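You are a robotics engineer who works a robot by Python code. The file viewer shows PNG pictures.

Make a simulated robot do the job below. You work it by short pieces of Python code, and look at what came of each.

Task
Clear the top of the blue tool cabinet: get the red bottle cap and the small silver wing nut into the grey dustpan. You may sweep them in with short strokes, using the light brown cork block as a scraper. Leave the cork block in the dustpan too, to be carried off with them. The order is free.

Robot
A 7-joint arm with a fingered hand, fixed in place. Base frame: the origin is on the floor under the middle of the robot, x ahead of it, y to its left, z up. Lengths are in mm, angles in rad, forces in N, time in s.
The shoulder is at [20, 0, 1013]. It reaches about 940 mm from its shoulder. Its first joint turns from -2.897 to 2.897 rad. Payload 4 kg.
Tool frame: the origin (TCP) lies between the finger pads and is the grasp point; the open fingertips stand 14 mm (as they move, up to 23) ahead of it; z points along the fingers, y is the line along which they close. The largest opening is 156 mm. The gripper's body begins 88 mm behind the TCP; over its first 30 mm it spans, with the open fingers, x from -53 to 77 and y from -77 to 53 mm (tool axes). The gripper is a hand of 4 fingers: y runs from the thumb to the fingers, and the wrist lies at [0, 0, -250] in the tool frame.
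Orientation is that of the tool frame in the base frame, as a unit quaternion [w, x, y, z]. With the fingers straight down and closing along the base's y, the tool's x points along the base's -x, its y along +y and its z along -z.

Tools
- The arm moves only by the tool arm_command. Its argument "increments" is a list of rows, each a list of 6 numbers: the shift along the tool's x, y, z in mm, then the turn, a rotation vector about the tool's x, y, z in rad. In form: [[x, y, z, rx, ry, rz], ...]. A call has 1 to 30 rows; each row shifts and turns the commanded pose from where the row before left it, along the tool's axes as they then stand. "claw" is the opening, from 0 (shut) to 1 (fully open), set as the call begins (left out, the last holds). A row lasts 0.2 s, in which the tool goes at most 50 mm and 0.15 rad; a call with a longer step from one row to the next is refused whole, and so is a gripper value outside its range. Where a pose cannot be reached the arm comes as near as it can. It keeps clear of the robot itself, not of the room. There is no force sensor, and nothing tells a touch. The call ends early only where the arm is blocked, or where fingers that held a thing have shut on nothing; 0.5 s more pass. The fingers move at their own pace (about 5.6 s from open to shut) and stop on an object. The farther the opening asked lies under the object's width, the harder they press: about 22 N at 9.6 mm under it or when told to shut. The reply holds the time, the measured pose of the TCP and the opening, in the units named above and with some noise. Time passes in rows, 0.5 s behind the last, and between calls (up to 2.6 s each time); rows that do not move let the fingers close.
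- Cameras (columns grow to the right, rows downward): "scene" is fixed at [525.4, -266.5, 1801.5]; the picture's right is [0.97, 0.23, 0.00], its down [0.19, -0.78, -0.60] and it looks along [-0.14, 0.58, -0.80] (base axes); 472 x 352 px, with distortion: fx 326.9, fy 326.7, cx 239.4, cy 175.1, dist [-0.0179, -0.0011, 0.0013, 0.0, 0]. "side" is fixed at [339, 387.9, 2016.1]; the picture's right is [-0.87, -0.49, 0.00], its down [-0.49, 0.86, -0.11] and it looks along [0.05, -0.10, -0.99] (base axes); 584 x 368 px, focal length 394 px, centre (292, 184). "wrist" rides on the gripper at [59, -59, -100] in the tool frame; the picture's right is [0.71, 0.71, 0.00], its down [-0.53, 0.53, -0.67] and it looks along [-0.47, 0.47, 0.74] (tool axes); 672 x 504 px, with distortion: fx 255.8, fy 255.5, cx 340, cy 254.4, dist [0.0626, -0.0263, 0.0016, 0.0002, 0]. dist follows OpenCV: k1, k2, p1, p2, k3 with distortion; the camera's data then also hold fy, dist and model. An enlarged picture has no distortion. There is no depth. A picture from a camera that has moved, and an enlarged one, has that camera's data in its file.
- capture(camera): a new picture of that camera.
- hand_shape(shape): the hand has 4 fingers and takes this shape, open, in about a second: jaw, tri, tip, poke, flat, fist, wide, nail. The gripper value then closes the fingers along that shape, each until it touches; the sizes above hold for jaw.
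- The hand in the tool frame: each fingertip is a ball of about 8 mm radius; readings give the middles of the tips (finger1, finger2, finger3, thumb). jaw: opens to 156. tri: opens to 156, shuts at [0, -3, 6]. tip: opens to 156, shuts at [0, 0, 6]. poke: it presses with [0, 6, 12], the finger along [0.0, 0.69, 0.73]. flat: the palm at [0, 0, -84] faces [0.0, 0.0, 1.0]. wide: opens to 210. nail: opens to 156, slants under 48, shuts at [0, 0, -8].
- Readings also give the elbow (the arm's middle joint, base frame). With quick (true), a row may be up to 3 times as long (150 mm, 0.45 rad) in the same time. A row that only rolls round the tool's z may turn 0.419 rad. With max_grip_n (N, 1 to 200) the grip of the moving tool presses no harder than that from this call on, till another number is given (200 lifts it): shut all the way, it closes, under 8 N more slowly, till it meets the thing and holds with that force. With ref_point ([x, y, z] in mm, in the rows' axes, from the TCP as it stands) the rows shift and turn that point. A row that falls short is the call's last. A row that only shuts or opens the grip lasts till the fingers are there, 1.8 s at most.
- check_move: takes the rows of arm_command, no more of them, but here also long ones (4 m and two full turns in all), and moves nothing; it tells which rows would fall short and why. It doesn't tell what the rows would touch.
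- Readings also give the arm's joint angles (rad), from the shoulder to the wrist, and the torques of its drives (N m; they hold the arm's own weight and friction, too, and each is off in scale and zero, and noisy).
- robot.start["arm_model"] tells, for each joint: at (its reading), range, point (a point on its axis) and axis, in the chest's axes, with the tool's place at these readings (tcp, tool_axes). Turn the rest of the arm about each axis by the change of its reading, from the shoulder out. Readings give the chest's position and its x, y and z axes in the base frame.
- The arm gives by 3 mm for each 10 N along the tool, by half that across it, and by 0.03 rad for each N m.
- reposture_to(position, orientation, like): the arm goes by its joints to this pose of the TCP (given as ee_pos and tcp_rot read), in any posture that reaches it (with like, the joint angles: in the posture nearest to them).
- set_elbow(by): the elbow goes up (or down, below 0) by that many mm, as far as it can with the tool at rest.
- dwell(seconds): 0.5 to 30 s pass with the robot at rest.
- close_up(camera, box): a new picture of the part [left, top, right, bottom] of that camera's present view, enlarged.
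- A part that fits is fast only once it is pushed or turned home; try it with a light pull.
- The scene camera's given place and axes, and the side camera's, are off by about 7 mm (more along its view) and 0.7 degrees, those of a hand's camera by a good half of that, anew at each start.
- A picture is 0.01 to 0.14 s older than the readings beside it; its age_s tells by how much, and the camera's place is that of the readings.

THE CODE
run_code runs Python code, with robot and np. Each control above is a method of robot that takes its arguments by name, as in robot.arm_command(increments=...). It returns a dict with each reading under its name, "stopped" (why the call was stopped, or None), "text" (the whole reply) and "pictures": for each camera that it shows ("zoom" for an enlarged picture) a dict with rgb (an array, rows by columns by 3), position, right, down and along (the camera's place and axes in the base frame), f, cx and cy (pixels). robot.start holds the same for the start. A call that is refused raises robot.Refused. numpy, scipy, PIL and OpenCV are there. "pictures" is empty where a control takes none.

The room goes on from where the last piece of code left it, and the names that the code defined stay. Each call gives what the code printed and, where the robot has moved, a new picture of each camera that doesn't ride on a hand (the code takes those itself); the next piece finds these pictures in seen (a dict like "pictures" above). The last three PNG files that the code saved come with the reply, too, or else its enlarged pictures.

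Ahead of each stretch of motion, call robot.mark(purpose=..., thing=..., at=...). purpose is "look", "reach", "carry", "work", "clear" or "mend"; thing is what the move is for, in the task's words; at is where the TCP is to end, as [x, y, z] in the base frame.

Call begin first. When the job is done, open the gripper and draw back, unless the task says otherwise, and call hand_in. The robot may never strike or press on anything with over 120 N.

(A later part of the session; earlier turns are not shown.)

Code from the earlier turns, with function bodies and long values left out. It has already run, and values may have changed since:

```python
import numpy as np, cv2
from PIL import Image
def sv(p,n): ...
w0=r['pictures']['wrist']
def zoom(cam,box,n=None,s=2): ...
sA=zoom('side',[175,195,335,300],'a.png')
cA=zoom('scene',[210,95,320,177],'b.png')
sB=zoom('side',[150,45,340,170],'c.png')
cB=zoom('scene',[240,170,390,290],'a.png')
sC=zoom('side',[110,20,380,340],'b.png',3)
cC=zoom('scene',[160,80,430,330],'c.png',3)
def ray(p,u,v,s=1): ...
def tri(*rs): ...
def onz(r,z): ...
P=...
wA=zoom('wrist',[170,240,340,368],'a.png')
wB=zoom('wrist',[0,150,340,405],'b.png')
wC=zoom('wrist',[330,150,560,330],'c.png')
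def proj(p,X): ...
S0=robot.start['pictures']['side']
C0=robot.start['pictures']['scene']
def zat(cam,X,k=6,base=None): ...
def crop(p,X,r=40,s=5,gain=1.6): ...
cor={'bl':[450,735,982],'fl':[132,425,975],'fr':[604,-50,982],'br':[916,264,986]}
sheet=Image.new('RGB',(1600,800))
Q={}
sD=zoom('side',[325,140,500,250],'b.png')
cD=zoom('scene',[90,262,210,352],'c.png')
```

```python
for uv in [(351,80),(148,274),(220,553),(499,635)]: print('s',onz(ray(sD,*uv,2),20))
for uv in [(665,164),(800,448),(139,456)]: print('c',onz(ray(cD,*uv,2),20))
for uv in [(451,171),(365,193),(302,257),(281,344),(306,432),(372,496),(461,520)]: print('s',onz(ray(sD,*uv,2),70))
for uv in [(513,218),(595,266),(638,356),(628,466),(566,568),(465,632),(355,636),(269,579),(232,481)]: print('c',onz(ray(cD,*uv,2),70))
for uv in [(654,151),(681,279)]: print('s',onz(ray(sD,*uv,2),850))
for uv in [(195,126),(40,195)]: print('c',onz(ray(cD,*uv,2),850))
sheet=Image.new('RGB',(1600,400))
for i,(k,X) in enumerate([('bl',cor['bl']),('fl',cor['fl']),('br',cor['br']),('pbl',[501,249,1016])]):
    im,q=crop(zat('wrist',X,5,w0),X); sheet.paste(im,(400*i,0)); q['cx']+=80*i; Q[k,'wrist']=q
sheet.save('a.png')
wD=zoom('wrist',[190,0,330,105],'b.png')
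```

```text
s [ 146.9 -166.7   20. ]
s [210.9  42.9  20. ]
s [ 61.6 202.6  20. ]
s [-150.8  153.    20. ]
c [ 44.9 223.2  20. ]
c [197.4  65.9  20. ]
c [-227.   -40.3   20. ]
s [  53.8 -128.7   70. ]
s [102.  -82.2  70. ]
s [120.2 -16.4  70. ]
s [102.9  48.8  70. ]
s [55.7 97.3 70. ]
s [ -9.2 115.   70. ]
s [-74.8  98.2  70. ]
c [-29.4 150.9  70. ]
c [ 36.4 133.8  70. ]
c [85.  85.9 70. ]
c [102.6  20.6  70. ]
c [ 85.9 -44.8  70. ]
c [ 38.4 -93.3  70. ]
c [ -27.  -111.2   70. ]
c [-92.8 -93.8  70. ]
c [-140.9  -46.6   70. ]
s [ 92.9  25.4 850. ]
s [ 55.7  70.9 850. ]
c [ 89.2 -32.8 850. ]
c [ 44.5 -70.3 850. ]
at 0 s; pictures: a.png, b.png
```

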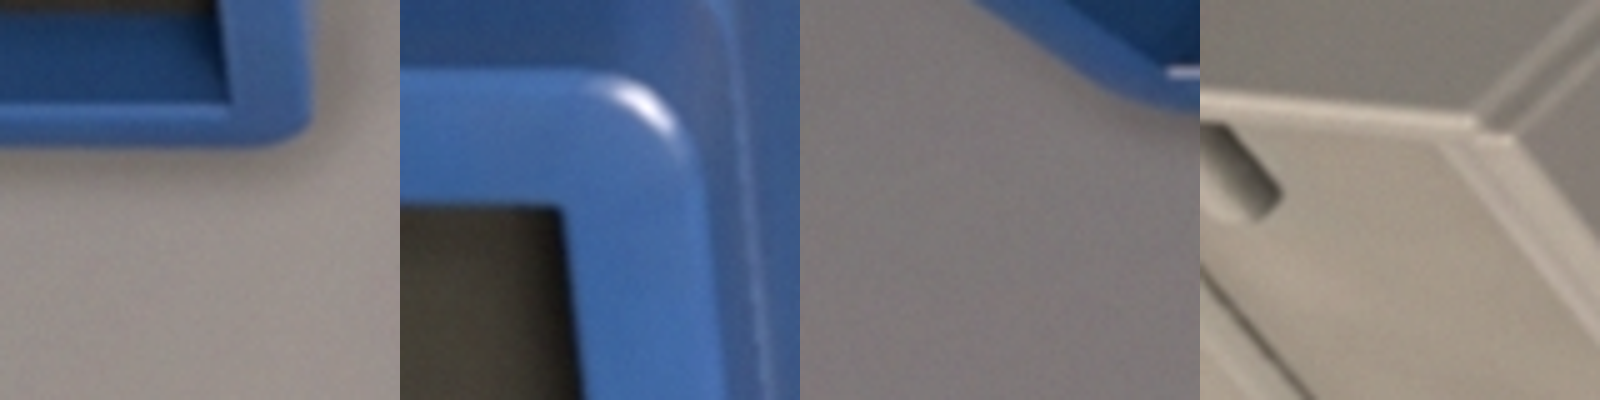

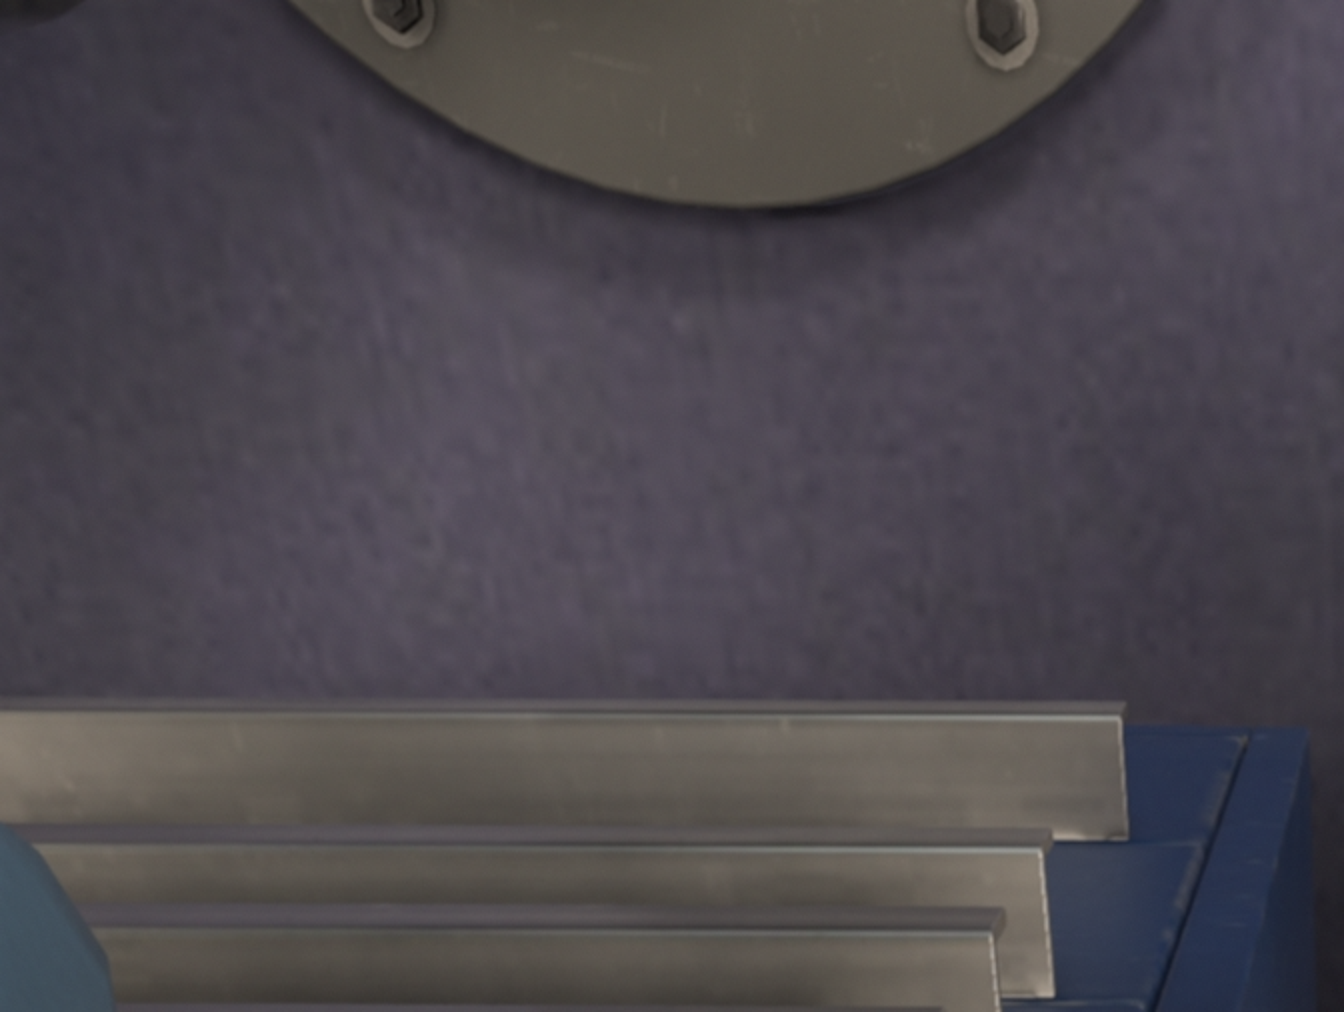

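```python
from scipy.optimize import least_squares
from scipy.spatial.transform import Rotation as Rot
def corr(p,c):
    # c: shift (camera axes), rotation (camera axes)
    M=np.array([p['right'],p['down'],p['along']],float).T
    U,_,Vt=np.linalg.svd(M); M=U@Vt
    q=dict(p); q['position']=np.array(p['position'])+M@c[:3]
    N=M@Rot.from_rotvec(c[3:6]).as_matrix(); q['right'],q['down'],q['along']=N.T
    return q
obs=[] # name,cam,pic,u,v,s,sigma
def O(n,cam,p,u,v,s,sg=1.0): obs.append((n,cam,p,(u+.5)/s-.5,(v+.5)/s-.5,sg))
for k,uv in {'bl':(162,157),'fl':(512,163),'fr':(976,251),'br':(1409,216)}.items(): O(k,'side',Q[k,'side'],*uv,5,.7)
for k,uv in {'bl':(167,626),'fl':(628,620),'fr':(1027,529),'br':(1313,584)}.items(): O(k,'scene',Q[k,'scene'],*uv,5,.7)
for k,uv in {'bl':(230,106),'fl':(563,205),'br':(1167,72)}.items(): O(k,'wrist',Q[k,'wrist'],*uv,5,1)
O('bl0','side',Q['bl','side'],203,118,5,1.5);O('bl0','scene',Q['bl','scene'],160,688,5,1.5)
O('br0','side',Q['br','side'],1466,264,5,1.);O('fl0','scene',Q['fl','scene'],672,680,5,3)
for a,uv in zip([-45,15,75,135],[(351,81),(148,274),(220,553),(499,635)]): O(('B',a),'side',sD,*uv,2,.7)
for a,uv in zip([75,15,195],[(665,164),(800,448),(139,456)]): O(('B',a),'scene',cD,*uv,2,.7)
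O(('B',75),'wrist',wD,1002,25,2,2);O(('B',15),'wrist',wD,398,5,2,3)
for a,uv in zip(range(-60,121,30),[(451,171),(365,193),(302,257),(281,344),(306,432),(372,496),(461,520)]): O(('S',a),'side',sD,*uv,2,.7)
for a,uv in zip(range(90,-151,-30),[(513,218),(595,266),(638,356),(628,466),(566,568),(465,632),(355,636),(269,579),(232,481)]): O(('S',a),'scene',cD,*uv,2,.7)
for a,uv in zip([22.5,67.5],[(654,151),(681,279)]): O(('T',a),'side',sD,*uv,2,1)
for a,uv in zip([-22.5,-67.5],[(195,126),(40,195)]): O(('T',a),'scene',cD,*uv,2,1)
free={}
for k,(a,b) in P.items():
    if k.startswith('cab'): continue
    O(k,'side',*a,1.2);O(k,'scene',*b,1.2); free[k]=tri(ray(*a),ray(*b))[0]
O('nut','wrist',wA,405,498,2,1);O('nutw1','wrist',wA,449,520,2,1.5);O('nutw2','wrist',wA,340,538,2,1.5)
O('cork3','wrist',wA,912,598,2,2);O('cork4','wrist',wA,900,814,2,2)
O('pan_backL','wrist',Q['pbl','wrist'],1480,133,5,2)
fk=list(free)
def unpack(x):
    C={'side':x[0:6],'scene':x[6:12],'wrist':x[12:18]}
    cx,cy,th,L,D,zr,z0,rb,zb,rs,zs,rt,zt=x[18:31]
    a=np.array([np.cos(th),np.sin(th),0]); b=np.array([-np.sin(th),np.cos(th),0]); pts={}
    for k,(i,j) in {'bl':(1,1),'fl':(-1,1),'fr':(-1,-1),'br':(1,-1)}.items():
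        pts[k]=np.array([cx,cy,zr])+a*i*D/2+b*j*L/2; pts[k+'0']=pts[k]+[0,0,z0-zr]
    for i,k in enumerate(fk): pts[k]=x[31+3*i:34+3*i]
    def get(n):
        if isinstance(n,tuple):
            r,z,o={'B':(rb,zb,0),'S':(rs,zs,0),'T':(rt,zt,20)}[n[0]]; t=np.radians(n[1]); return np.array([o+r*np.cos(t),r*np.sin(t),z])
        return pts[n]
    return C,get
def res(x):
    C,get=unpack(x); r=[]
    for n,cam,p,u,v,sg in obs: r+=list((proj(corr(p,C[cam]),get(n))-[u,v])/sg)
    for cam,k in (('side',1),('scene',1),('wrist',.6)): r+=list(C[cam]/(k*np.array([5,5,9,.008,.008,.008])))
    return np.array(r)
x0=np.r_[np.zeros(18),525,343,np.pi/4,660,435,982,972,217,20,130,70,77,850,np.concatenate([free[k] for k in fk])]
sol=least_squares(res,x0,x_scale='jac',loss='soft_l1')
CC,get=unpack(sol.x)
for k in CC: print(k,CC[k][:3],np.degrees(CC[k][3:]).round(2).tolist())
print(sol.x[18:31],np.degrees(sol.x[20]))
rr=res(sol.x)[:-18].reshape(-1,2); print('rms',rr.std()); print([(o[0],o[1],e) for o,e in zip(obs,rr) if np.abs(e).max()>1.3])
def ds(X): return np.array([(X[0]+X[1])/2**.5,(X[1]-X[0])/2**.5,X[2]])
for k in ['bl','fl','fr','br']+fk: print(k,get(k),ds(get(k)))
```

```text
side [0.1 4.  0.7] [-0.15, 0.1, -0.95]
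scene [ -3.4 -10.6  -1.8] [-0.51, 0.12, -0.13]
wrist [ 2.  -1.9 -0.7] [-0.08, 0.34, -0.48]
[524.6 351.5   0.8 663.8 443.3 971.  958.4 214.2  55.8 125.  150.2  80.7
 866.3] 45.471635155319916
rms 1.258510305152078
[('fl', 'side', array([-0.4, -1.7])), ('fr', 'side', array([0.1, 3.1])), ('fl0', 'scene', array([-1.8,  0.8])), (('B', -45), 'side', array([-4.1,  1. ])), (('B', 15), 'side', array([-0.8,  3.8])), (('B', 75), 'side', array([2.4, 2.6])), (('B', 135), 'side', array([ 3. , -0.6])), (('B', 75), 'scene', array([-2. , -1.4])), (('B', 15), 'scene', array([ 0.9, -3.8])), (('B', 195), 'scene', array([0.7, 3.9])), (('B', 15), 'wrist', array([0.2, 1.4])), (('S', -150), 'scene', array([ 0.1, -1.4])), (('T', 67.5), 'side', array([6.9, 3.8])), (('T', -22.5), 'scene', array([ 3.7, -8.1]))]
bl [443.4 742.2 971. ] [838.3 211.3 971. ]
fl [132.5 426.2 971. ] [395.1 207.7 971. ]
fr [605.8 -39.3 971. ] [ 400.5 -456.1  971. ]
br [916.6 276.7 971. ] [ 843.8 -452.5  971. ]
cap_top [355.1 366.5 983.5] [510.2   8.1 983.5]
nut [449.  486.7 970.5] [661.6  26.7 970.5]
nutw1 [434.8 495.2 980.2] [657.6  42.7 980.2]
nutw2 [463.1 479.4 979.8] [666.4  11.5 979.8]
cork1 [490.8 609.4 989.4] [777.9  83.9 989.4]
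cork2 [403.9 542.6 993.6] [669.3  98.1 993.6]
cork3 [368.  594.2 987.2] [680.4 160.  987.2]
cork4 [454.5 658.3 989.7] [786.8 144.1 989.7]
pan_tipL [659.5 378.8 964. ] [ 734.2 -198.5  964. ]
pan_tipR [806.9 185.9 965.3] [ 702.  -439.1  965.3]
pan_backL [ 498.5  254.9 1010.6] [ 532.7 -172.3 1010.6]
pan_backR [ 645.8   63.6 1009.8] [ 501.6 -411.7 1009.8]
pan_backLbot [498.1 254.8 962.6] [ 532.4 -172.1  962.6]
pan_lipL [669.8 385.5 961. ] [ 746.3 -201.   961. ]
pan_lipR [815.4 194.1 964.4] [ 713.8 -439.3  964.4]
pan_floorL [635.1 353.9 969.2] [ 699.3 -198.9  969.2]
hole [ 482.1   90.5 1021.6] [ 404.9 -276.9 1021.6]
rib4 [659.7 225.3 963.3] [ 625.7 -307.2  963.3]
rib1 [604.1 297.4 964.1] [ 637.4 -216.8  964.1]
rib7 [714.1 153.8 965.4] [ 613.7 -396.2  965.4]
at 0 s; pictures: none, as the robot has not moved
```

```python
def unpack(x):
    C={'side':x[0:6],'scene':x[6:12],'wrist':x[12:18]}
    cx,cy,th,L,D,zr,z0,rb,zb,rs,zs,rt,zt,pb,ps,pt=x[18:34]
    a=np.array([np.cos(th),np.sin(th),0]); b=np.array([-np.sin(th),np.cos(th),0]); pts={}
    for k,(i,j) in {'bl':(1,1),'fl':(-1,1),'fr':(-1,-1),'br':(1,-1)}.items():
        pts[k]=np.array([cx,cy,zr])+a*i*D/2+b*j*L/2; pts[k+'0']=pts[k]+[0,0,z0-zr]
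    for i,k in enumerate(fk): pts[k]=x[34+3*i:37+3*i]
    def get(n):
        if isinstance(n,tuple):
            r,z,o,ph={'B':(rb,zb,0,pb),'S':(rs,zs,0,ps),'T':(rt,zt,20,pt)}[n[0]]; t=np.radians(n[1]+ph); return np.array([o+r*np.cos(t),r*np.sin(t),z])
        return pts[n]
    return C,get
x0=np.r_[np.zeros(18),525,343,np.pi/4,660,435,982,972,217,20,130,70,77,850,0,0,0,np.concatenate([free[k] for k in fk])]
sol=least_squares(res,x0,x_scale='jac',loss='soft_l1')
CC,get=unpack(sol.x)
for k in CC: print(k,CC[k][:3],np.degrees(CC[k][3:]).round(2).tolist())
print(sol.x[18:34],np.degrees(sol.x[20]))
cov=np.linalg.pinv(sol.jac.T@sol.jac); print('sd',np.sqrt(np.diag(cov))[18:34])
rr=res(sol.x)[:-18].reshape(-1,2); print('rms',rr.std()); print([(o[0],o[1],e) for o,e in zip(obs,rr) if np.abs(e).max()>1.0])
for k in ['bl','fl','fr','br']+fk: print(k,get(k),ds(get(k)))
```

```text
side [-2.2 -5.  -1.4] [-0.35, 0.05, -0.51]
scene [-4.6 -4.1 -7.8] [-0.45, 0.46, 0.19]
wrist [-0.3 -1.6  2.6] [-0.18, 0.04, -0.14]
[531.4 347.5   0.8 667.8 446.2 967.8 955.1 216.1  42.2 126.1 136.   77.1
 844.7  -1.3   0.   -5.1] 45.02107052239286
sd [ 3.8  2.8  0.   4.4  3.   5.4  5.5  1.6 11.6  0.9 10.8  0.9  6.5  0.2
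  0.3  0.5]
rms 0.3838412532349497
[('fr', 'side', array([0.7, 1.5])), ('br', 'side', array([-1.2, -0.5])), ('br', 'scene', array([0.2, 1.3])), ('bl0', 'scene', array([-0.5,  1.7])), ('br0', 'side', array([-1.2, -0.1])), ('fl0', 'scene', array([-1.9,  0.7]))]
bl [452.9 741.4 967.8] [844.5 204.  967.8]
fl [137.5 425.7 967.8] [398.3 203.8 967.8]
fr [609.9 -46.3 967.8] [ 398.5 -464.   967.8]
br [925.3 269.3 967.8] [ 844.7 -463.8  967.8]
cap_top [361.  363.7 980.6] [512.5   1.9 980.6]
nut [456.4 484.2 967.2] [665.1  19.7 967.2]
nutw1 [442.2 492.8 977. ] [661.1  35.8 977. ]
nutw2 [470.6 476.7 976.6] [669.8   4.3 976.6]
cork1 [499.5 607.  986.8] [782.4  76.1 986.8]
cork2 [411.6 540.5 991. ] [673.2  91.1 991. ]
cork3 [375.8 592.9 984.2] [684.9 153.5 984.2]
cork4 [463.3 656.7 986.8] [792.  136.7 986.8]
pan_tipL [667.3 373.8 961.1] [ 736.2 -207.5  961.1]
pan_tipR [814.  178.8 961.9] [ 702.  -449.2  961.9]
pan_backL [ 504.5  250.6 1007.2] [ 533.9 -179.5 1007.2]
pan_backR [ 651.    56.9 1006.4] [ 500.6 -420.1 1006.4]
pan_backLbot [504.1 250.4 959.4] [ 533.5 -179.4  959.4]
pan_lipL [677.8 380.5 958.1] [ 748.3 -210.2  958.1]
pan_lipR [822.7 187.  961.1] [ 713.9 -449.5  961.1]
pan_floorL [642.6 348.9 966.3] [ 701.1 -207.7  966.3]
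hole [ 486.6   85.2 1018.5] [ 404.3 -283.8 1018.5]
rib4 [666.2 219.5 960. ] [ 626.3 -315.9  960. ]
rib1 [610.9 292.4 961. ] [ 638.7 -225.2  961. ]
rib7 [720.4 147.2 961.9] [ 613.5 -405.3  961.9]
at 0 s; pictures: none, as the robot has not moved
```

```python
def cr(cam,p,u,v,s=1): return ray(corr(p,CC[cam]),u,v,s)
def show(p,n,gain=1.0,s=2):
    im=Image.fromarray(np.clip(np.asarray(p['rgb'])*gain,0,255).astype(np.uint8)); im.resize((im.width*s,im.height*s),Image.BICUBIC).save(n)
sE=zat('side',[660,355,960]); cE=zat('scene',[660,355,960]); show(sE,'a.png',2.2); show(cE,'b.png',2.2)
wE=robot.close_up(camera='wrist',box=[0,262,112,346])['pictures']['zoom']; show(wE,'c.png',2.2)
# skirting top / wall line
def line2(r1,r2,ax):
    ax=np.array(ax,float); n=np.array([ax[0],ax[1],0])
    A=[];b=[]
    for o,d in (r1,r2):
        o2=np.array([o@n,o[2]]); d2=np.array([d@n,d[2]]); m=np.array([-d2[1],d2[0]]); A.append(m); b.append(m@o2)
    return np.linalg.solve(A,b)
dax=[2**-.5,2**-.5]
print(line2(cr('wrist',wC,150,207,2),cr('side',sB,182,40,2),dax))
print(line2(cr('wrist',wC,150,146,2),cr('side',sB,212,40,2),dax))
print(ds(onz(cr('wrist',wC,150,146,2),0)),ds(onz(cr('side',sB,212,40,2),0)))
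```

```text
[853.1  88.4]
[845.8 -21.5]
[835.7 314.    0. ] [  842.3 -1012.      0. ]
at 0 s; pictures: a.png, b.png, c.png
```

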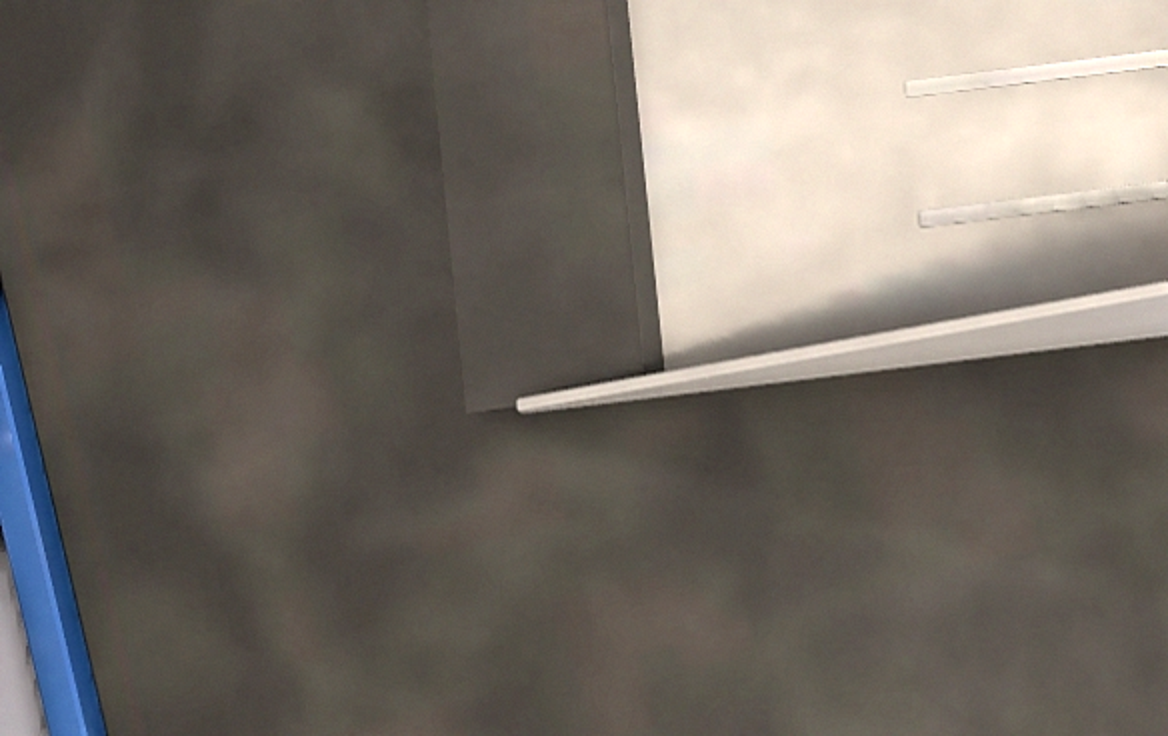

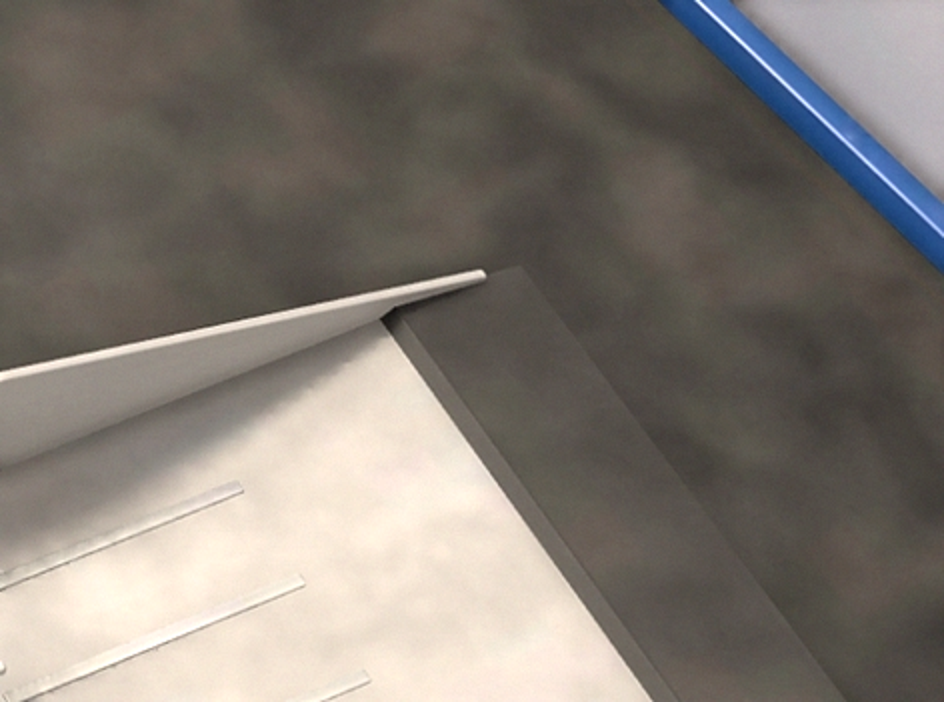

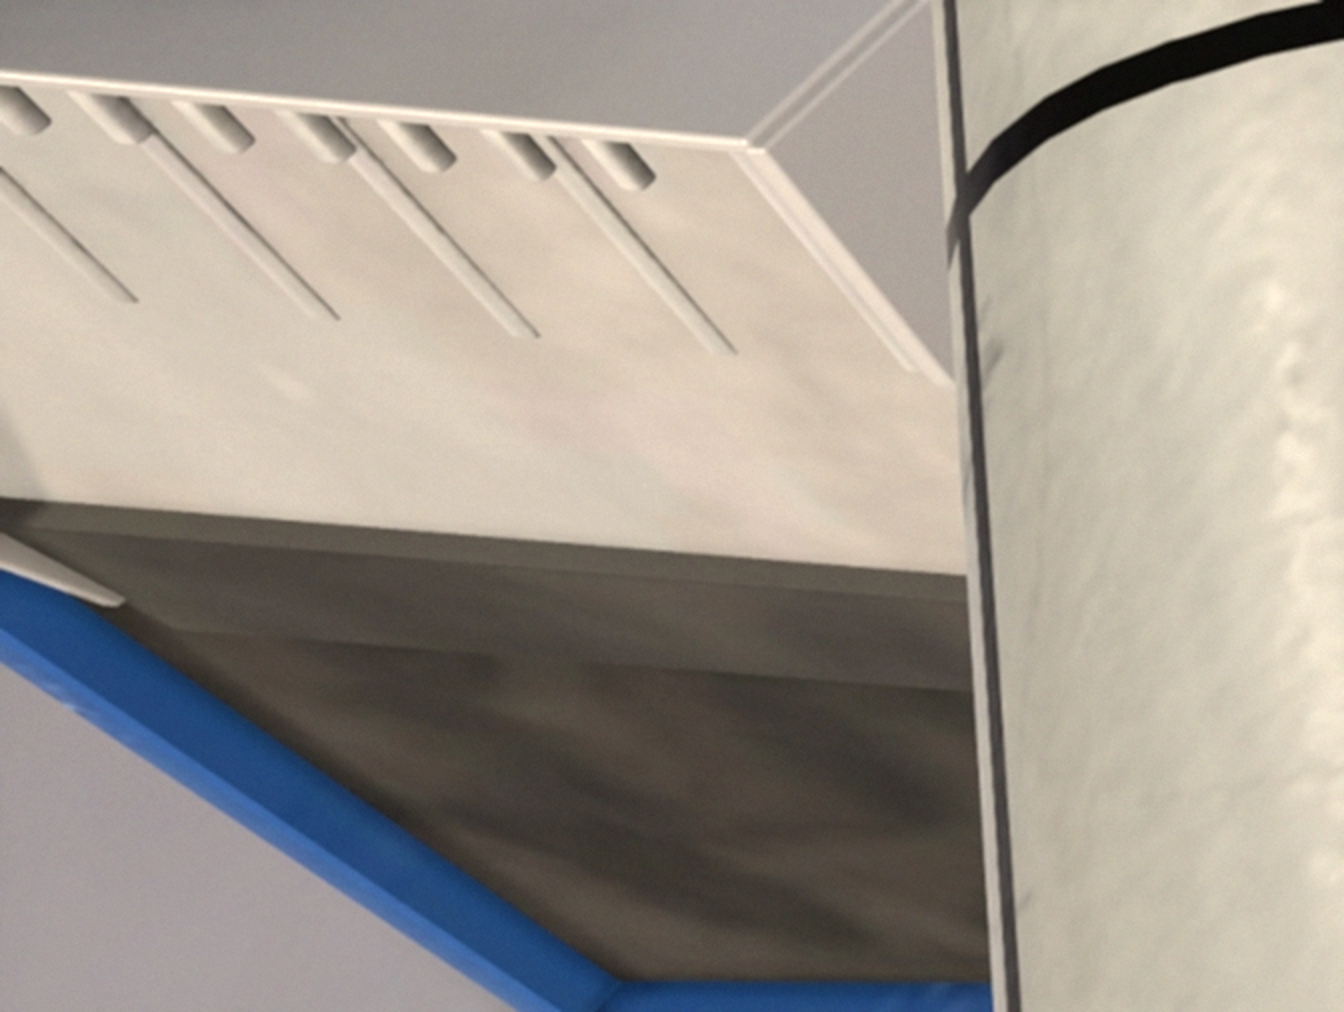

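```python
pa=np.radians(45-8.0); pax=[np.cos(pa),np.sin(pa)]
for n,s_,w_,c_ in [('edge',(455,290),(900,686),(640,428)),('ridge',(633,290),(900,596),(560,538)),('foot',(656,290),(900,570),(560,573))]:
    print(n,line2(cr('side',sE,*s_,2),cr('wrist',wE,*w_,2),pax),line2(cr('scene',cE,*c_,2),cr('wrist',wE,*w_,2),pax))
X,e=tri(cr('side',sE,920,219,2),cr('scene',cE,241,487,2),cr('wrist',wE,728,354,2)); print('rib',ds(X),e)
X,e=tri(cr('side',sE,467,413,2),cr('scene',cE,519,265,2)); print('lipL',ds(X),e)
X,e=tri(cr('side',sE,518,404,2),cr('scene',cE,483,273,2)); print('tipL',ds(X),e)
X,e=tri(cr('side',sB,212,179,2),cr('scene',cB,833,455,2),cr('wrist',wE,114,603,2)); print('tipR',ds(X),e)
zoom('side',[360,260,530,368],'a.png'); p=zoom('scene',[50,0,190,105]); show(p,'b.png',1.6)
cF=zat('scene',[437,599,975]); show(cF,'c.png',1.2); sF=zat('side',[437,599,975])
```

```text
edge [770.  959.5] [769.2 960. ]
ridge [728.7 965.9] [727.7 966.5]
foot [724.  963.5] [723.3 963.9]
rib [ 621.2 -234.6  985.6] [20.5, 4.1, 22.6]
lipL [ 748.2 -209.3  959.1] [0.1, 0.1]
tipL [ 735.9 -207.6  962.5] [0.0, 0.0]
tipR [ 702.1 -449.1  962.2] [0.2, 0.2, 0.3]
at 0 s; pictures: a.png, b.png, c.png
```

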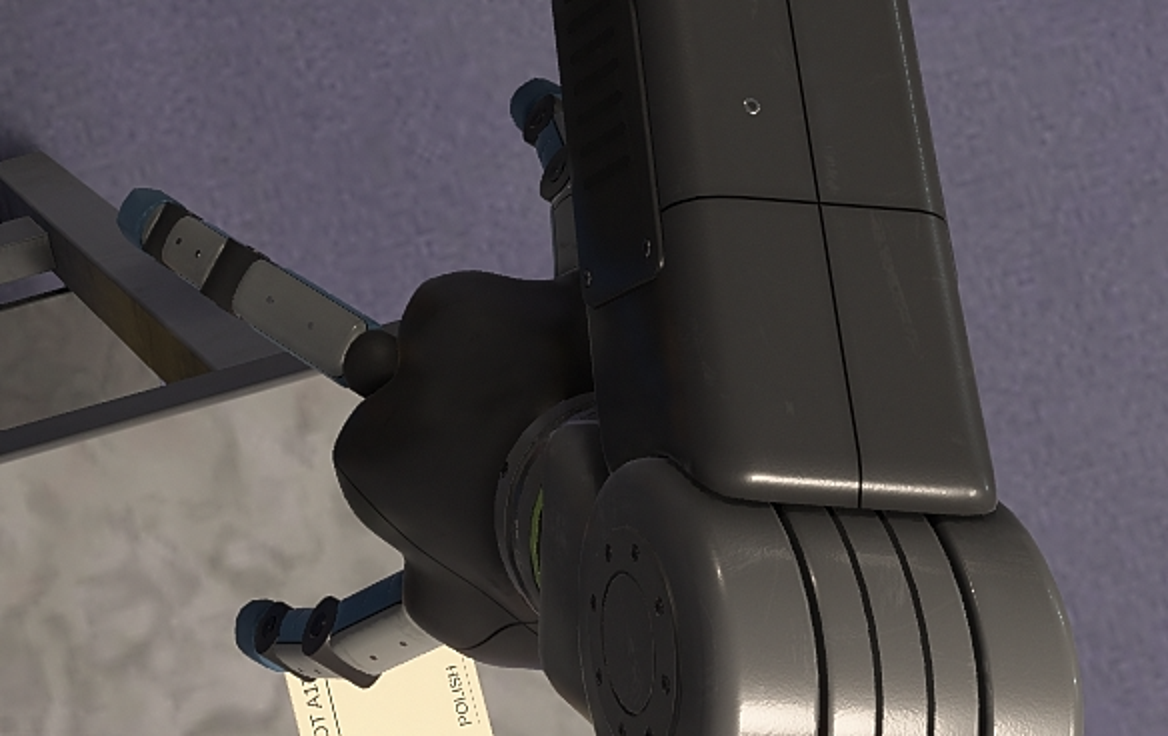

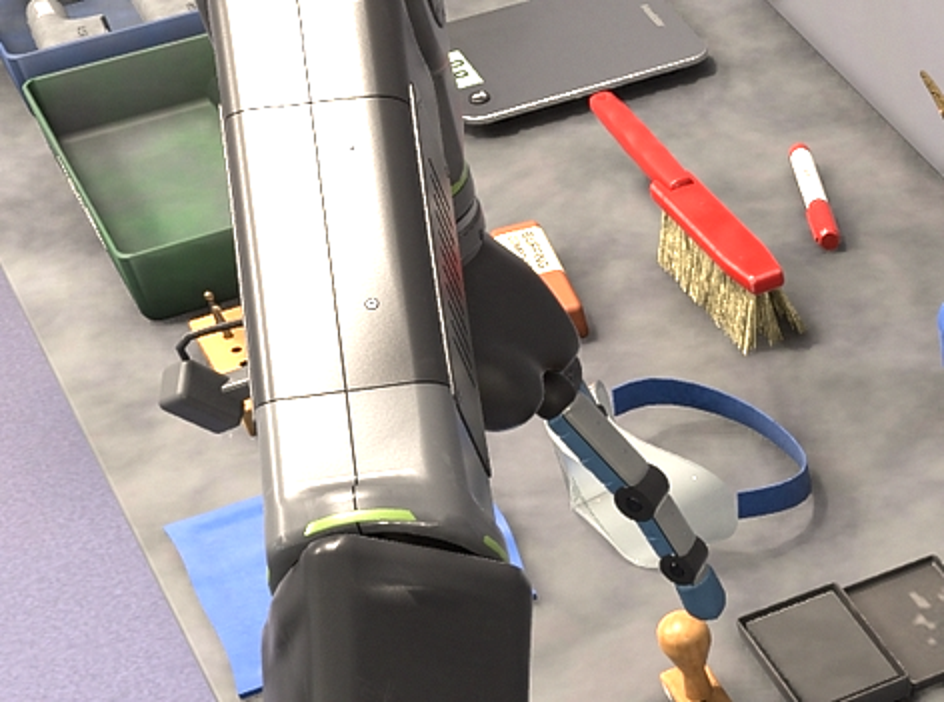

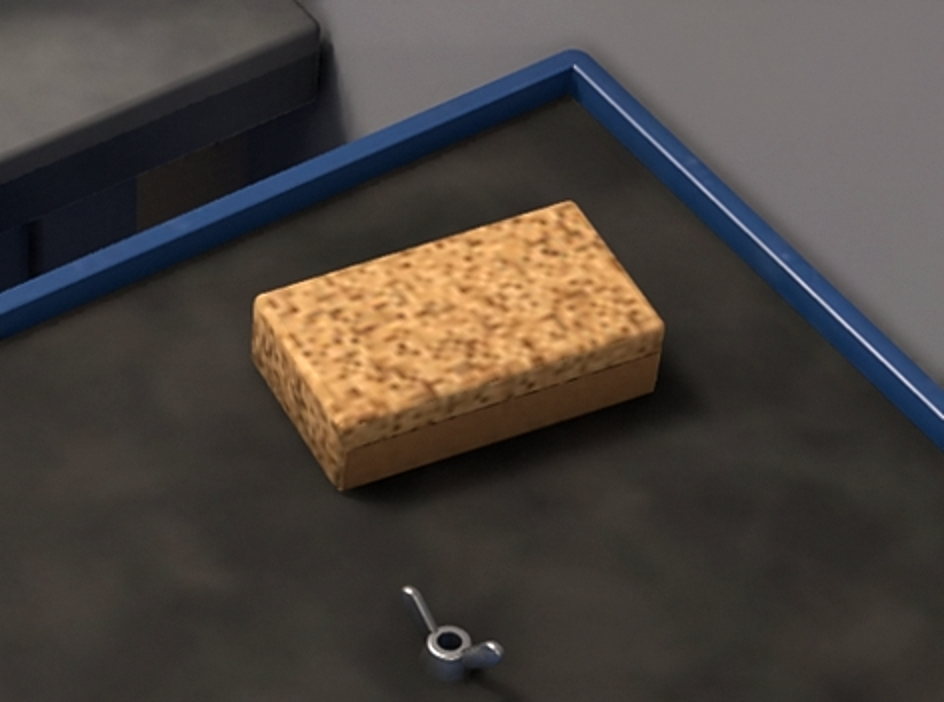

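```python
show(sF,'a.png',1.2)
sH=zoom('side',[360,260,530,368])
W=np.array([30,408.2,1452.7]); ax6=np.array([0.8983,0.4394,0])
o,d=cr('side',sH,626,615,2); X,e=tri((o,d),(W,ax6)); print('endcap',(X-W)@ax6,e)
for uv in [(1082,660),(1040,530),(640,458)]:
    o,d=cr('side',sH,*uv,2); print('wrist outline dist',np.linalg.norm(np.cross(W-o,d)))
for uv,z in [((334,455),1315),((425,280),1315),((410,615),1315),((470,270),1315)]:
    X=onz(cr('side',sH,*uv,2),z); print('palm',X-[30,408,0],np.hypot(*(X-[30,408,0])[:2]))
E=np.array([[1,-1,0],[1,1,0],[0,0,2**.5]])/2**.5  # ds -> base
def B(p): return E@np.array(p,float)
def q2R(q): return Rot.from_quat([q[1],q[2],q[3],q[0]]).as_matrix()
def Rz(a): return Rot.from_euler('z',a,degrees=True).as_matrix()
R0=np.diag([-1.,1,-1])
def Rh(h): return Rz(h-180)@R0   # camera side points along heading h (ds frame)
def rows_from(poses,p,R):
    out=[]
    for p2,R2 in poses:
        out.append(list(R.T@(p2-p))+list(Rot.from_matrix(R.T@R2).as_rotvec())); p,R=p2,R2
    return [[float(v) for v in r] for r in out]
p0=np.array([30.0,408.1,1202.6])
for h in (172,82,-8):
    poses=[(p0+(B([733,114,1100])-p0)*t,Rh(180+(h-180)*t)) for t in np.linspace(0,1,11)[1:]]+[(B([733,114,985]),Rh(h))]
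    r=robot.check_move(increments=rows_from(poses,p0,R0)); print(h,r['text'],[k for k in r])
```

```text
endcap 38.205078612488045 [1.1, 1.1]
wrist outline dist 47.359792661316305
wrist outline dist 48.88297267268038
wrist outline dist 44.95353001677025
palm [  50.3   26.9 1315. ] 57.04000775560635
palm [  50.7  -23.  1315. ] 55.67036411151869
palm [  15.1   51.8 1315. ] 53.92585452500962
palm [  41.9  -31.  1315. ] 52.095957809947436
172 would fall short: row 5, 6, 7, 8, 9, 10, 11 (row 5: joint 6, 7 at its end (1 is at the shoulder); short by 35.0 mm and 0.0 rad; no clear posture reaches the last pose from here; it does with the tool turned by [0.314, -0.419, 0.0] rad about the base axes)
fingertips at the last pose, as now bent (base frame): [[352.0, 611.0, 979.0], [450.0, 684.0, 978.0], [523.0, 587.0, 979.0], [426.0, 514.0, 979.0]] ['stopped', 'text', 'would fall short', 'fingertips at the last pose, as now bent (base frame)', 'pictures']
82 would fall short: row 7, 8, 9, 10, 11 (row 7: joint 5, 6 at its end (1 is at the shoulder); short by 44.0 mm and 0.157 rad; no clear posture reaches the last pose from here; it does with the tool turned by [0.314, -0.419, 0.0] rad about the base axes)
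fingertips at the last pose, as now bent (base frame): [[450.0, 684.0, 978.0], [523.0, 587.0, 979.0], [426.0, 514.0, 979.0], [353.0, 611.0, 979.0]] ['stopped', 'text', 'would fall short', 'fingertips at the last pose, as now bent (base frame)', 'pictures']
-8 would fall short: row 7, 8, 9, 10, 11 (row 7: joint 5, 6 at its end (1 is at the shoulder); short by 46.0 mm and 0.314 rad; no clear posture reaches the last pose from here; it does with the tool turned by [0.314, -0.419, 0.0] rad about the base axes)
fingertips at the last pose, as now bent (base frame): [[523.0, 587.0, 979.0], [426.0, 514.0, 979.0], [352.0, 611.0, 979.0], [450.0, 684.0, 978.0]] ['stopped', 'text', 'would fall short', 'fingertips at the last pose, as now bent (base frame)', 'pictures']
at 0 s; pictures: scene, side, a.png
```

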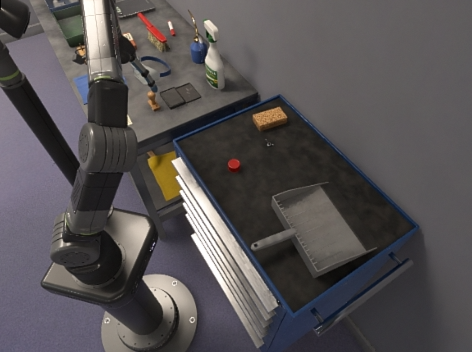

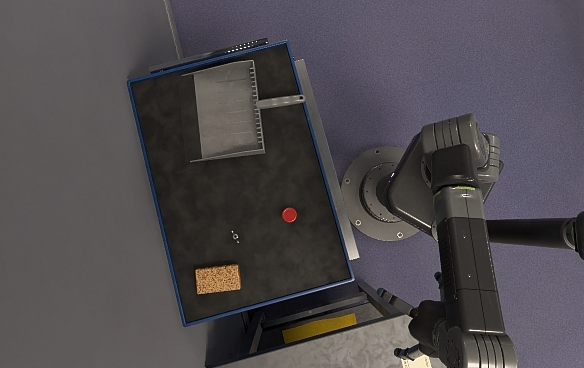

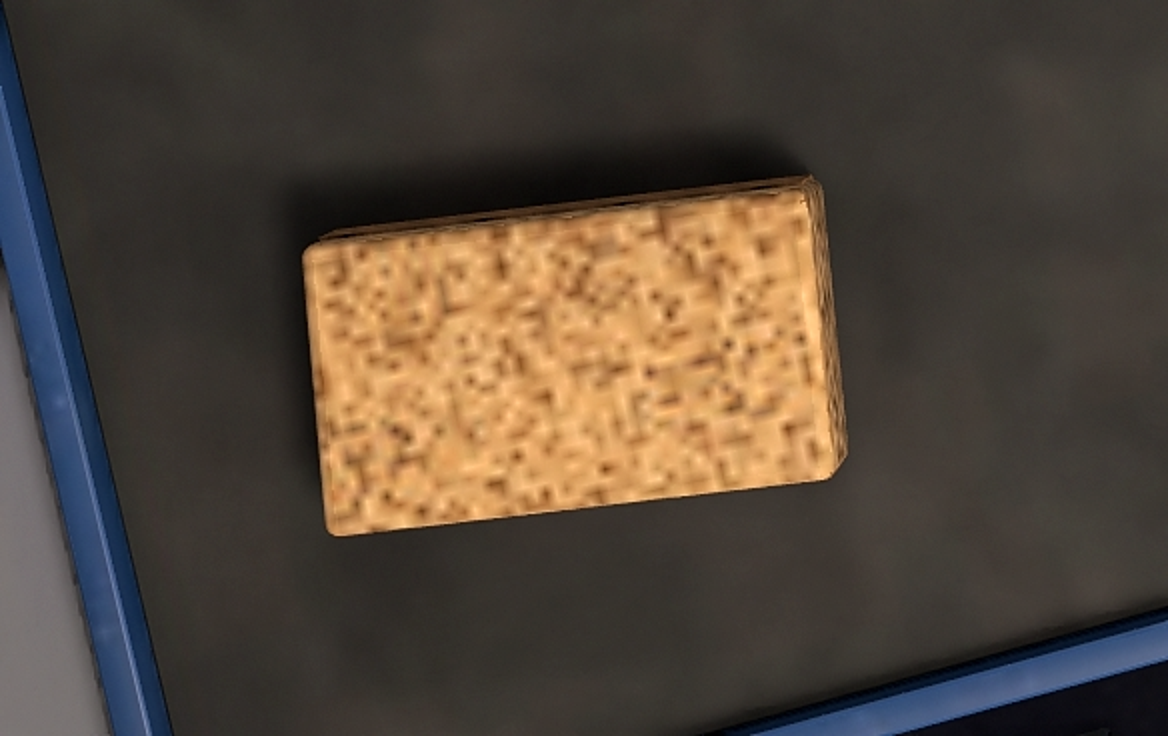

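```python
AM=robot.start['arm_model']
def fk_(q):
    T=np.eye(4)
    for i in range(7):
        a=np.array(AM['axis'][i]); a=a/np.linalg.norm(a); p=np.array(AM['point'][i]); R=Rot.from_rotvec(a*(q[i]-AM['at'][i])).as_matrix()
        M=np.eye(4); M[:3,:3]=R; M[:3,3]=p-R@p; T=T@M
    return T[:3,:3]@np.array(AM['tcp'])+T[:3,3]+[0,0,1013], T[:3,:3]@np.array(AM['tool_axes']).T
SH=np.array([20,0,1013.])
for q4 in (0.035,0.2,0.3,0.4,0.5,0.6):
    q=list(AM['at']); q[3]=q4; p,R=fk_(q); print(q4,np.linalg.norm(p-250*R[:,2]-SH).round(1))
def lean(R,th,az):  # fingers point outward toward azimuth az (ds), by th degrees
    a=B([np.sin(np.radians(az)),-np.cos(np.radians(az)),0]); return Rot.from_rotvec(a*np.radians(th)).as_matrix()@R
def wd(p,R): return round(float(np.linalg.norm(p-250*R[:,2]-SH)),1)
mid=(B([512,2,1050]),Rh(130))
for n,p,R in [('cap',[512,2,980],Rh(130)),('nut',[665,20,975],Rh(105)),('nut5',[665,20,975],lean(Rh(105),5,3)),('cork12',[709,118,992],lean(Rh(127),12,0)),('cork14',[709,118,992],lean(Rh(127),14,0)),('cork16',[709,118,992],lean(Rh(127),16,0)),
              ('pan',[590,-240,985],Rh(100)),('pan2',[640,-245,980],lean(Rh(85),5,-20)),('mouth0',[790,-330,985],Rh(90)),('mouth20',[790,-330,985],lean(Rh(90),20,-22)),('mouth35',[790,-330,985],lean(Rh(90),35,-22))]:
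    r=robot.check_move(increments=rows_from([mid,(B(p),R)],p0,R0)); print(n,wd(B(p),R),r['text'].split('\n')[0])
```

```text
0.035 691.0
0.2 693.8
0.3 693.2
0.4 690.9
0.5 686.8
0.6 681.1
cap 543.3 every row is in reach
nut 685.4 every row is in reach
nut5 664.4 every row is in reach
cork12 693.3 every row is in reach
cork14 684.8 every row is in reach
cork16 676.3 every row is in reach
pan 657.2 every row is in reach
pan2 680.5 every row is in reach
mouth0 866.6 would fall short: row 2 (row 2: the arm is stretched; short by 231.0 mm and 0.367 rad; no clear posture reaches the last pose from here)
mouth20 780.1 would fall short: row 2 (row 2: the arm is stretched; short by 147.0 mm and 0.262 rad; no clear posture reaches the last pose from here)
mouth35 716.4 would fall short: row 2 (row 2: the arm is stretched; short by 46.0 mm and 0.087 rad; no clear posture reaches the last pose from here; it does with the tool turned by [0.332, -0.384, 0.105] rad about the base axes)
at 0 s; pictures: scene, side
```

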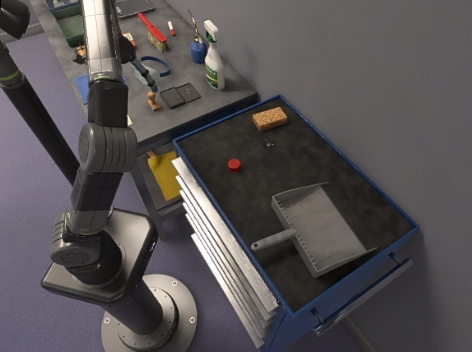

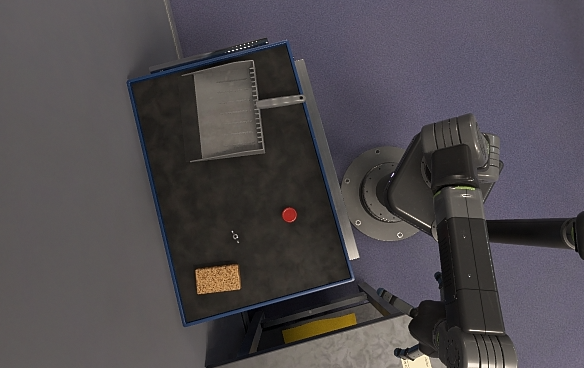

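```python
from scipy.spatial.transform import Slerp
cmd=[p0.copy(),R0.copy()]
def bez(ctrl,n,Rs=None,rt=None,ease=True):
    # Bezier path from the commanded pose through control points (base frame)
    from math import comb
    C=[cmd[0]]+[np.array(c,float) for c in ctrl]; m=len(C)-1
    tt=np.linspace(0,1,400); Pp=sum(comb(m,i)*((1-tt)**(m-i)*tt**i)[:,None]*C[i] for i in range(m+1))
    L=np.r_[0,np.cumsum(np.linalg.norm(np.diff(Pp,axis=0),axis=1))]; L=L/max(L[-1],1e-9)
    Rs=[cmd[1]]+(Rs or [cmd[1]]); sl=Slerp(rt or np.linspace(0,1,len(Rs)),Rot.from_matrix(Rs))
    out=[]
    for t in np.linspace(0,1,n+1)[1:]:
        s=min(1,.75*(3*t*t-2*t**3)+.25*t) if ease else t
        out.append((np.array([np.interp(s,L,Pp[:,k]) for k in range(3)]),sl(s).as_matrix()))
    return out
def rep(r):
    R=q2R(r['tcp_rot']); print('t',r['time'],'stopped',r['stopped'],'ds',ds(r['ee_pos']),'err',np.array(r['ee_pos'])-cmd[0],'rot err deg',np.degrees(Rot.from_matrix(R@cmd[1].T).as_rotvec()).round(2).tolist())
    print(' gap',r['finger_gap'],'tips',np.array(r['fingertips']).tolist()); print(' q',np.array(r['joint angles']).tolist(),'tau',np.array(r['joint torques']).tolist(),'elbow',r['elbow'])
def go(poses,**kw):
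    rows=rows_from(poses,*cmd); a=np.array(rows)
    assert np.linalg.norm(a[:,:3],axis=1).max()<50 and np.linalg.norm(a[:,3:],axis=1).max()<.15,(np.linalg.norm(a[:,:3],axis=1).max(),np.linalg.norm(a[:,3:],axis=1).max())
    c=robot.check_move(increments=rows)['text'].split('\n')[0]; assert 'every row' in c,c
    r=robot.arm_command(increments=rows,**kw); cmd[0],cmd[1]=poses[-1]; rep(r); return r
tgt=B([512.5,2,1030])
robot.mark(purpose='reach',thing='red bottle cap',at=tgt.tolist())
r1=go(bez([B([500,18,1150]),tgt],17,[Rh(130)]),claw=62/156)
w1=robot.capture(camera='wrist')['pictures']['wrist']; show(w1,'a.png',1.3)
```

```text
t 4.0 stopped None ds [ 512.4    1.3 1028.1] err [ 0.4 -0.5 -1.9] rot err deg [-0.16, 0.2, 0.05]
 gap 62.7 tips [[39.2, -0.5, 6.2], [-0.2, 38.5, 6.2], [-38.7, 0.2, 6.4], [-0.8, -39.5, 5.6]]
 q [0.093, 0.829, 1.543, 1.454, 2.313, -1.634, -2.47] tau [0.3, -13.03, 7.42, -5.84, -0.04, 0.0, 0.03] elbow [264.3, 12.6, 1231.7]
at 4 s; pictures: scene, side, a.png
```

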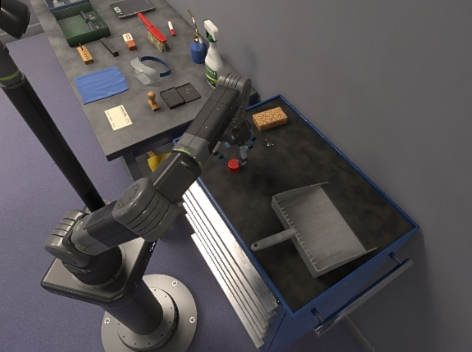

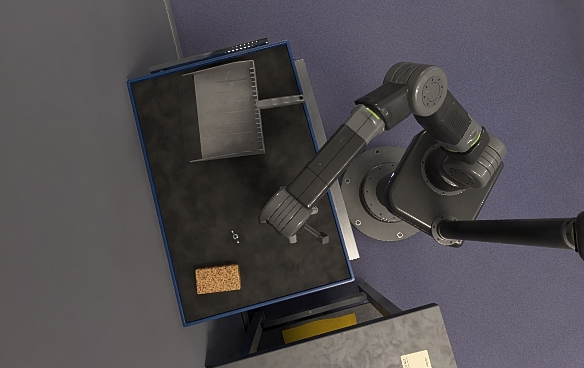

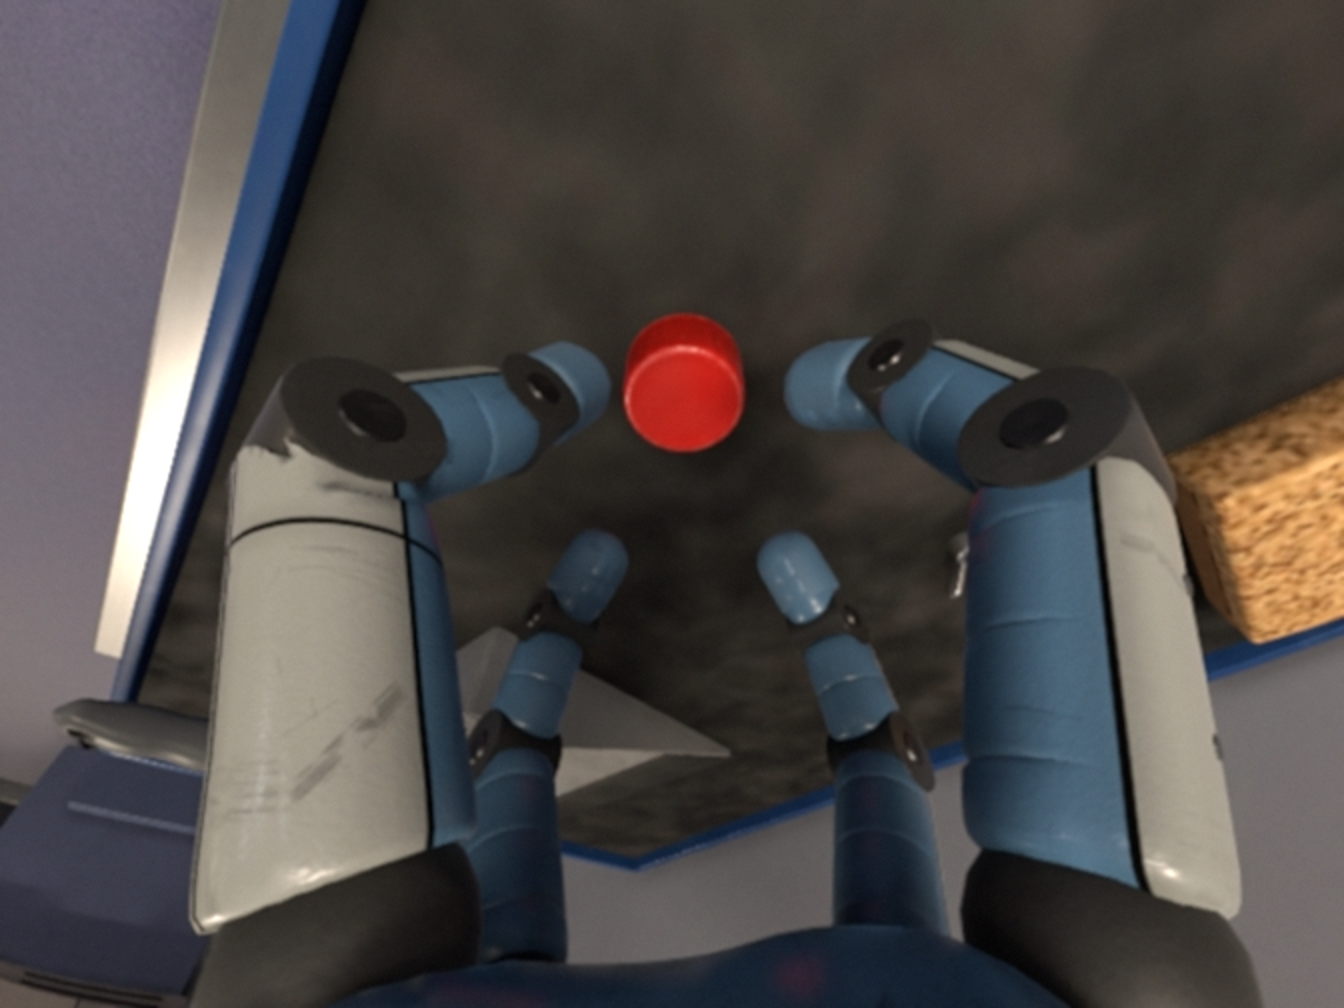

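```python
from PIL import ImageDraw
def avgread(n=8):
    rs=[robot.capture(camera='wrist') for _ in range(n)]
    return rs
rs=avgread(3); print(rs[0].keys()); print([np.array(r['pictures']['wrist']['position']).tolist() for r in rs])
def tips_base(r): return np.array(r['ee_pos'])+np.array(r['fingertips'])@q2R(r['tcp_rot']).T
def overlay(cam,p,n,balls=(),pts=(),lines=(),gain=1.3,s=2):
    im=Image.fromarray(np.clip(np.asarray(p['rgb'])*gain,0,255).astype(np.uint8)); im=im.resize((im.width*s,im.height*s),Image.BICUBIC); D=ImageDraw.Draw(im); q=corr(p,CC[cam])
    f=lambda X:(proj(q,X)+.5)*s-.5
    for X,r in balls:
        d=X-q['position']; d/=np.linalg.norm(d); a=np.cross(d,[0,0,1.]); a/=np.linalg.norm(a); b=np.cross(d,a)
        D.line([tuple(f(X+r*(a*np.cos(t)+b*np.sin(t)))) for t in np.linspace(0,6.284,40)],fill='yellow'); print(n,f(X))
    for X in pts:
        u,v=f(X); D.line([u-5,v,u+5,v],fill='lime'); D.line([u,v-5,u,v+5],fill='lime')
    for Ls in lines: D.line([tuple(f(X)) for X in Ls],fill='cyan')
    im.save(n)
def circ(c,r): return [np.array(c)+r*np.array([np.cos(t),np.sin(t),0]) for t in np.linspace(0,6.284,50)]
wF=zoom('wrist',[240,148,450,306]); wG=zoom('wrist',[215,295,415,445]); cG=zat('scene',B([512,2,1010]))
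tb=[(X,8) for X in tips_base(r1)]
overlay('wrist',wF,'a.png',tb,[get('cap_top')],[circ(get('cap_top'),18)]); overlay('wrist',wG,'b.png',pts=[get(k) for k in ('br','pan_tipL','pan_backLbot','pan_lipL')],gain=2); overlay('scene',cG,'c.png',tb,[get('cap_top')],gain=1.8)
```

```text
dict_keys(['stopped', 'text', 'taken', 'pictures'])
[[277.9, 369.9, 1128.4], [277.9, 369.9, 1128.4], [277.9, 369.9, 1128.4]]
a.png [1054.7  276.2]
a.png [947. 824.]
a.png [355.3 820.7]
a.png [246.3 285.6]
c.png [397.3 214.2]
c.png [594.  264.5]
c.png [531.7 417.6]
c.png [329.6 367.2]
at 4 s; pictures: a.png, b.png, c.png
```

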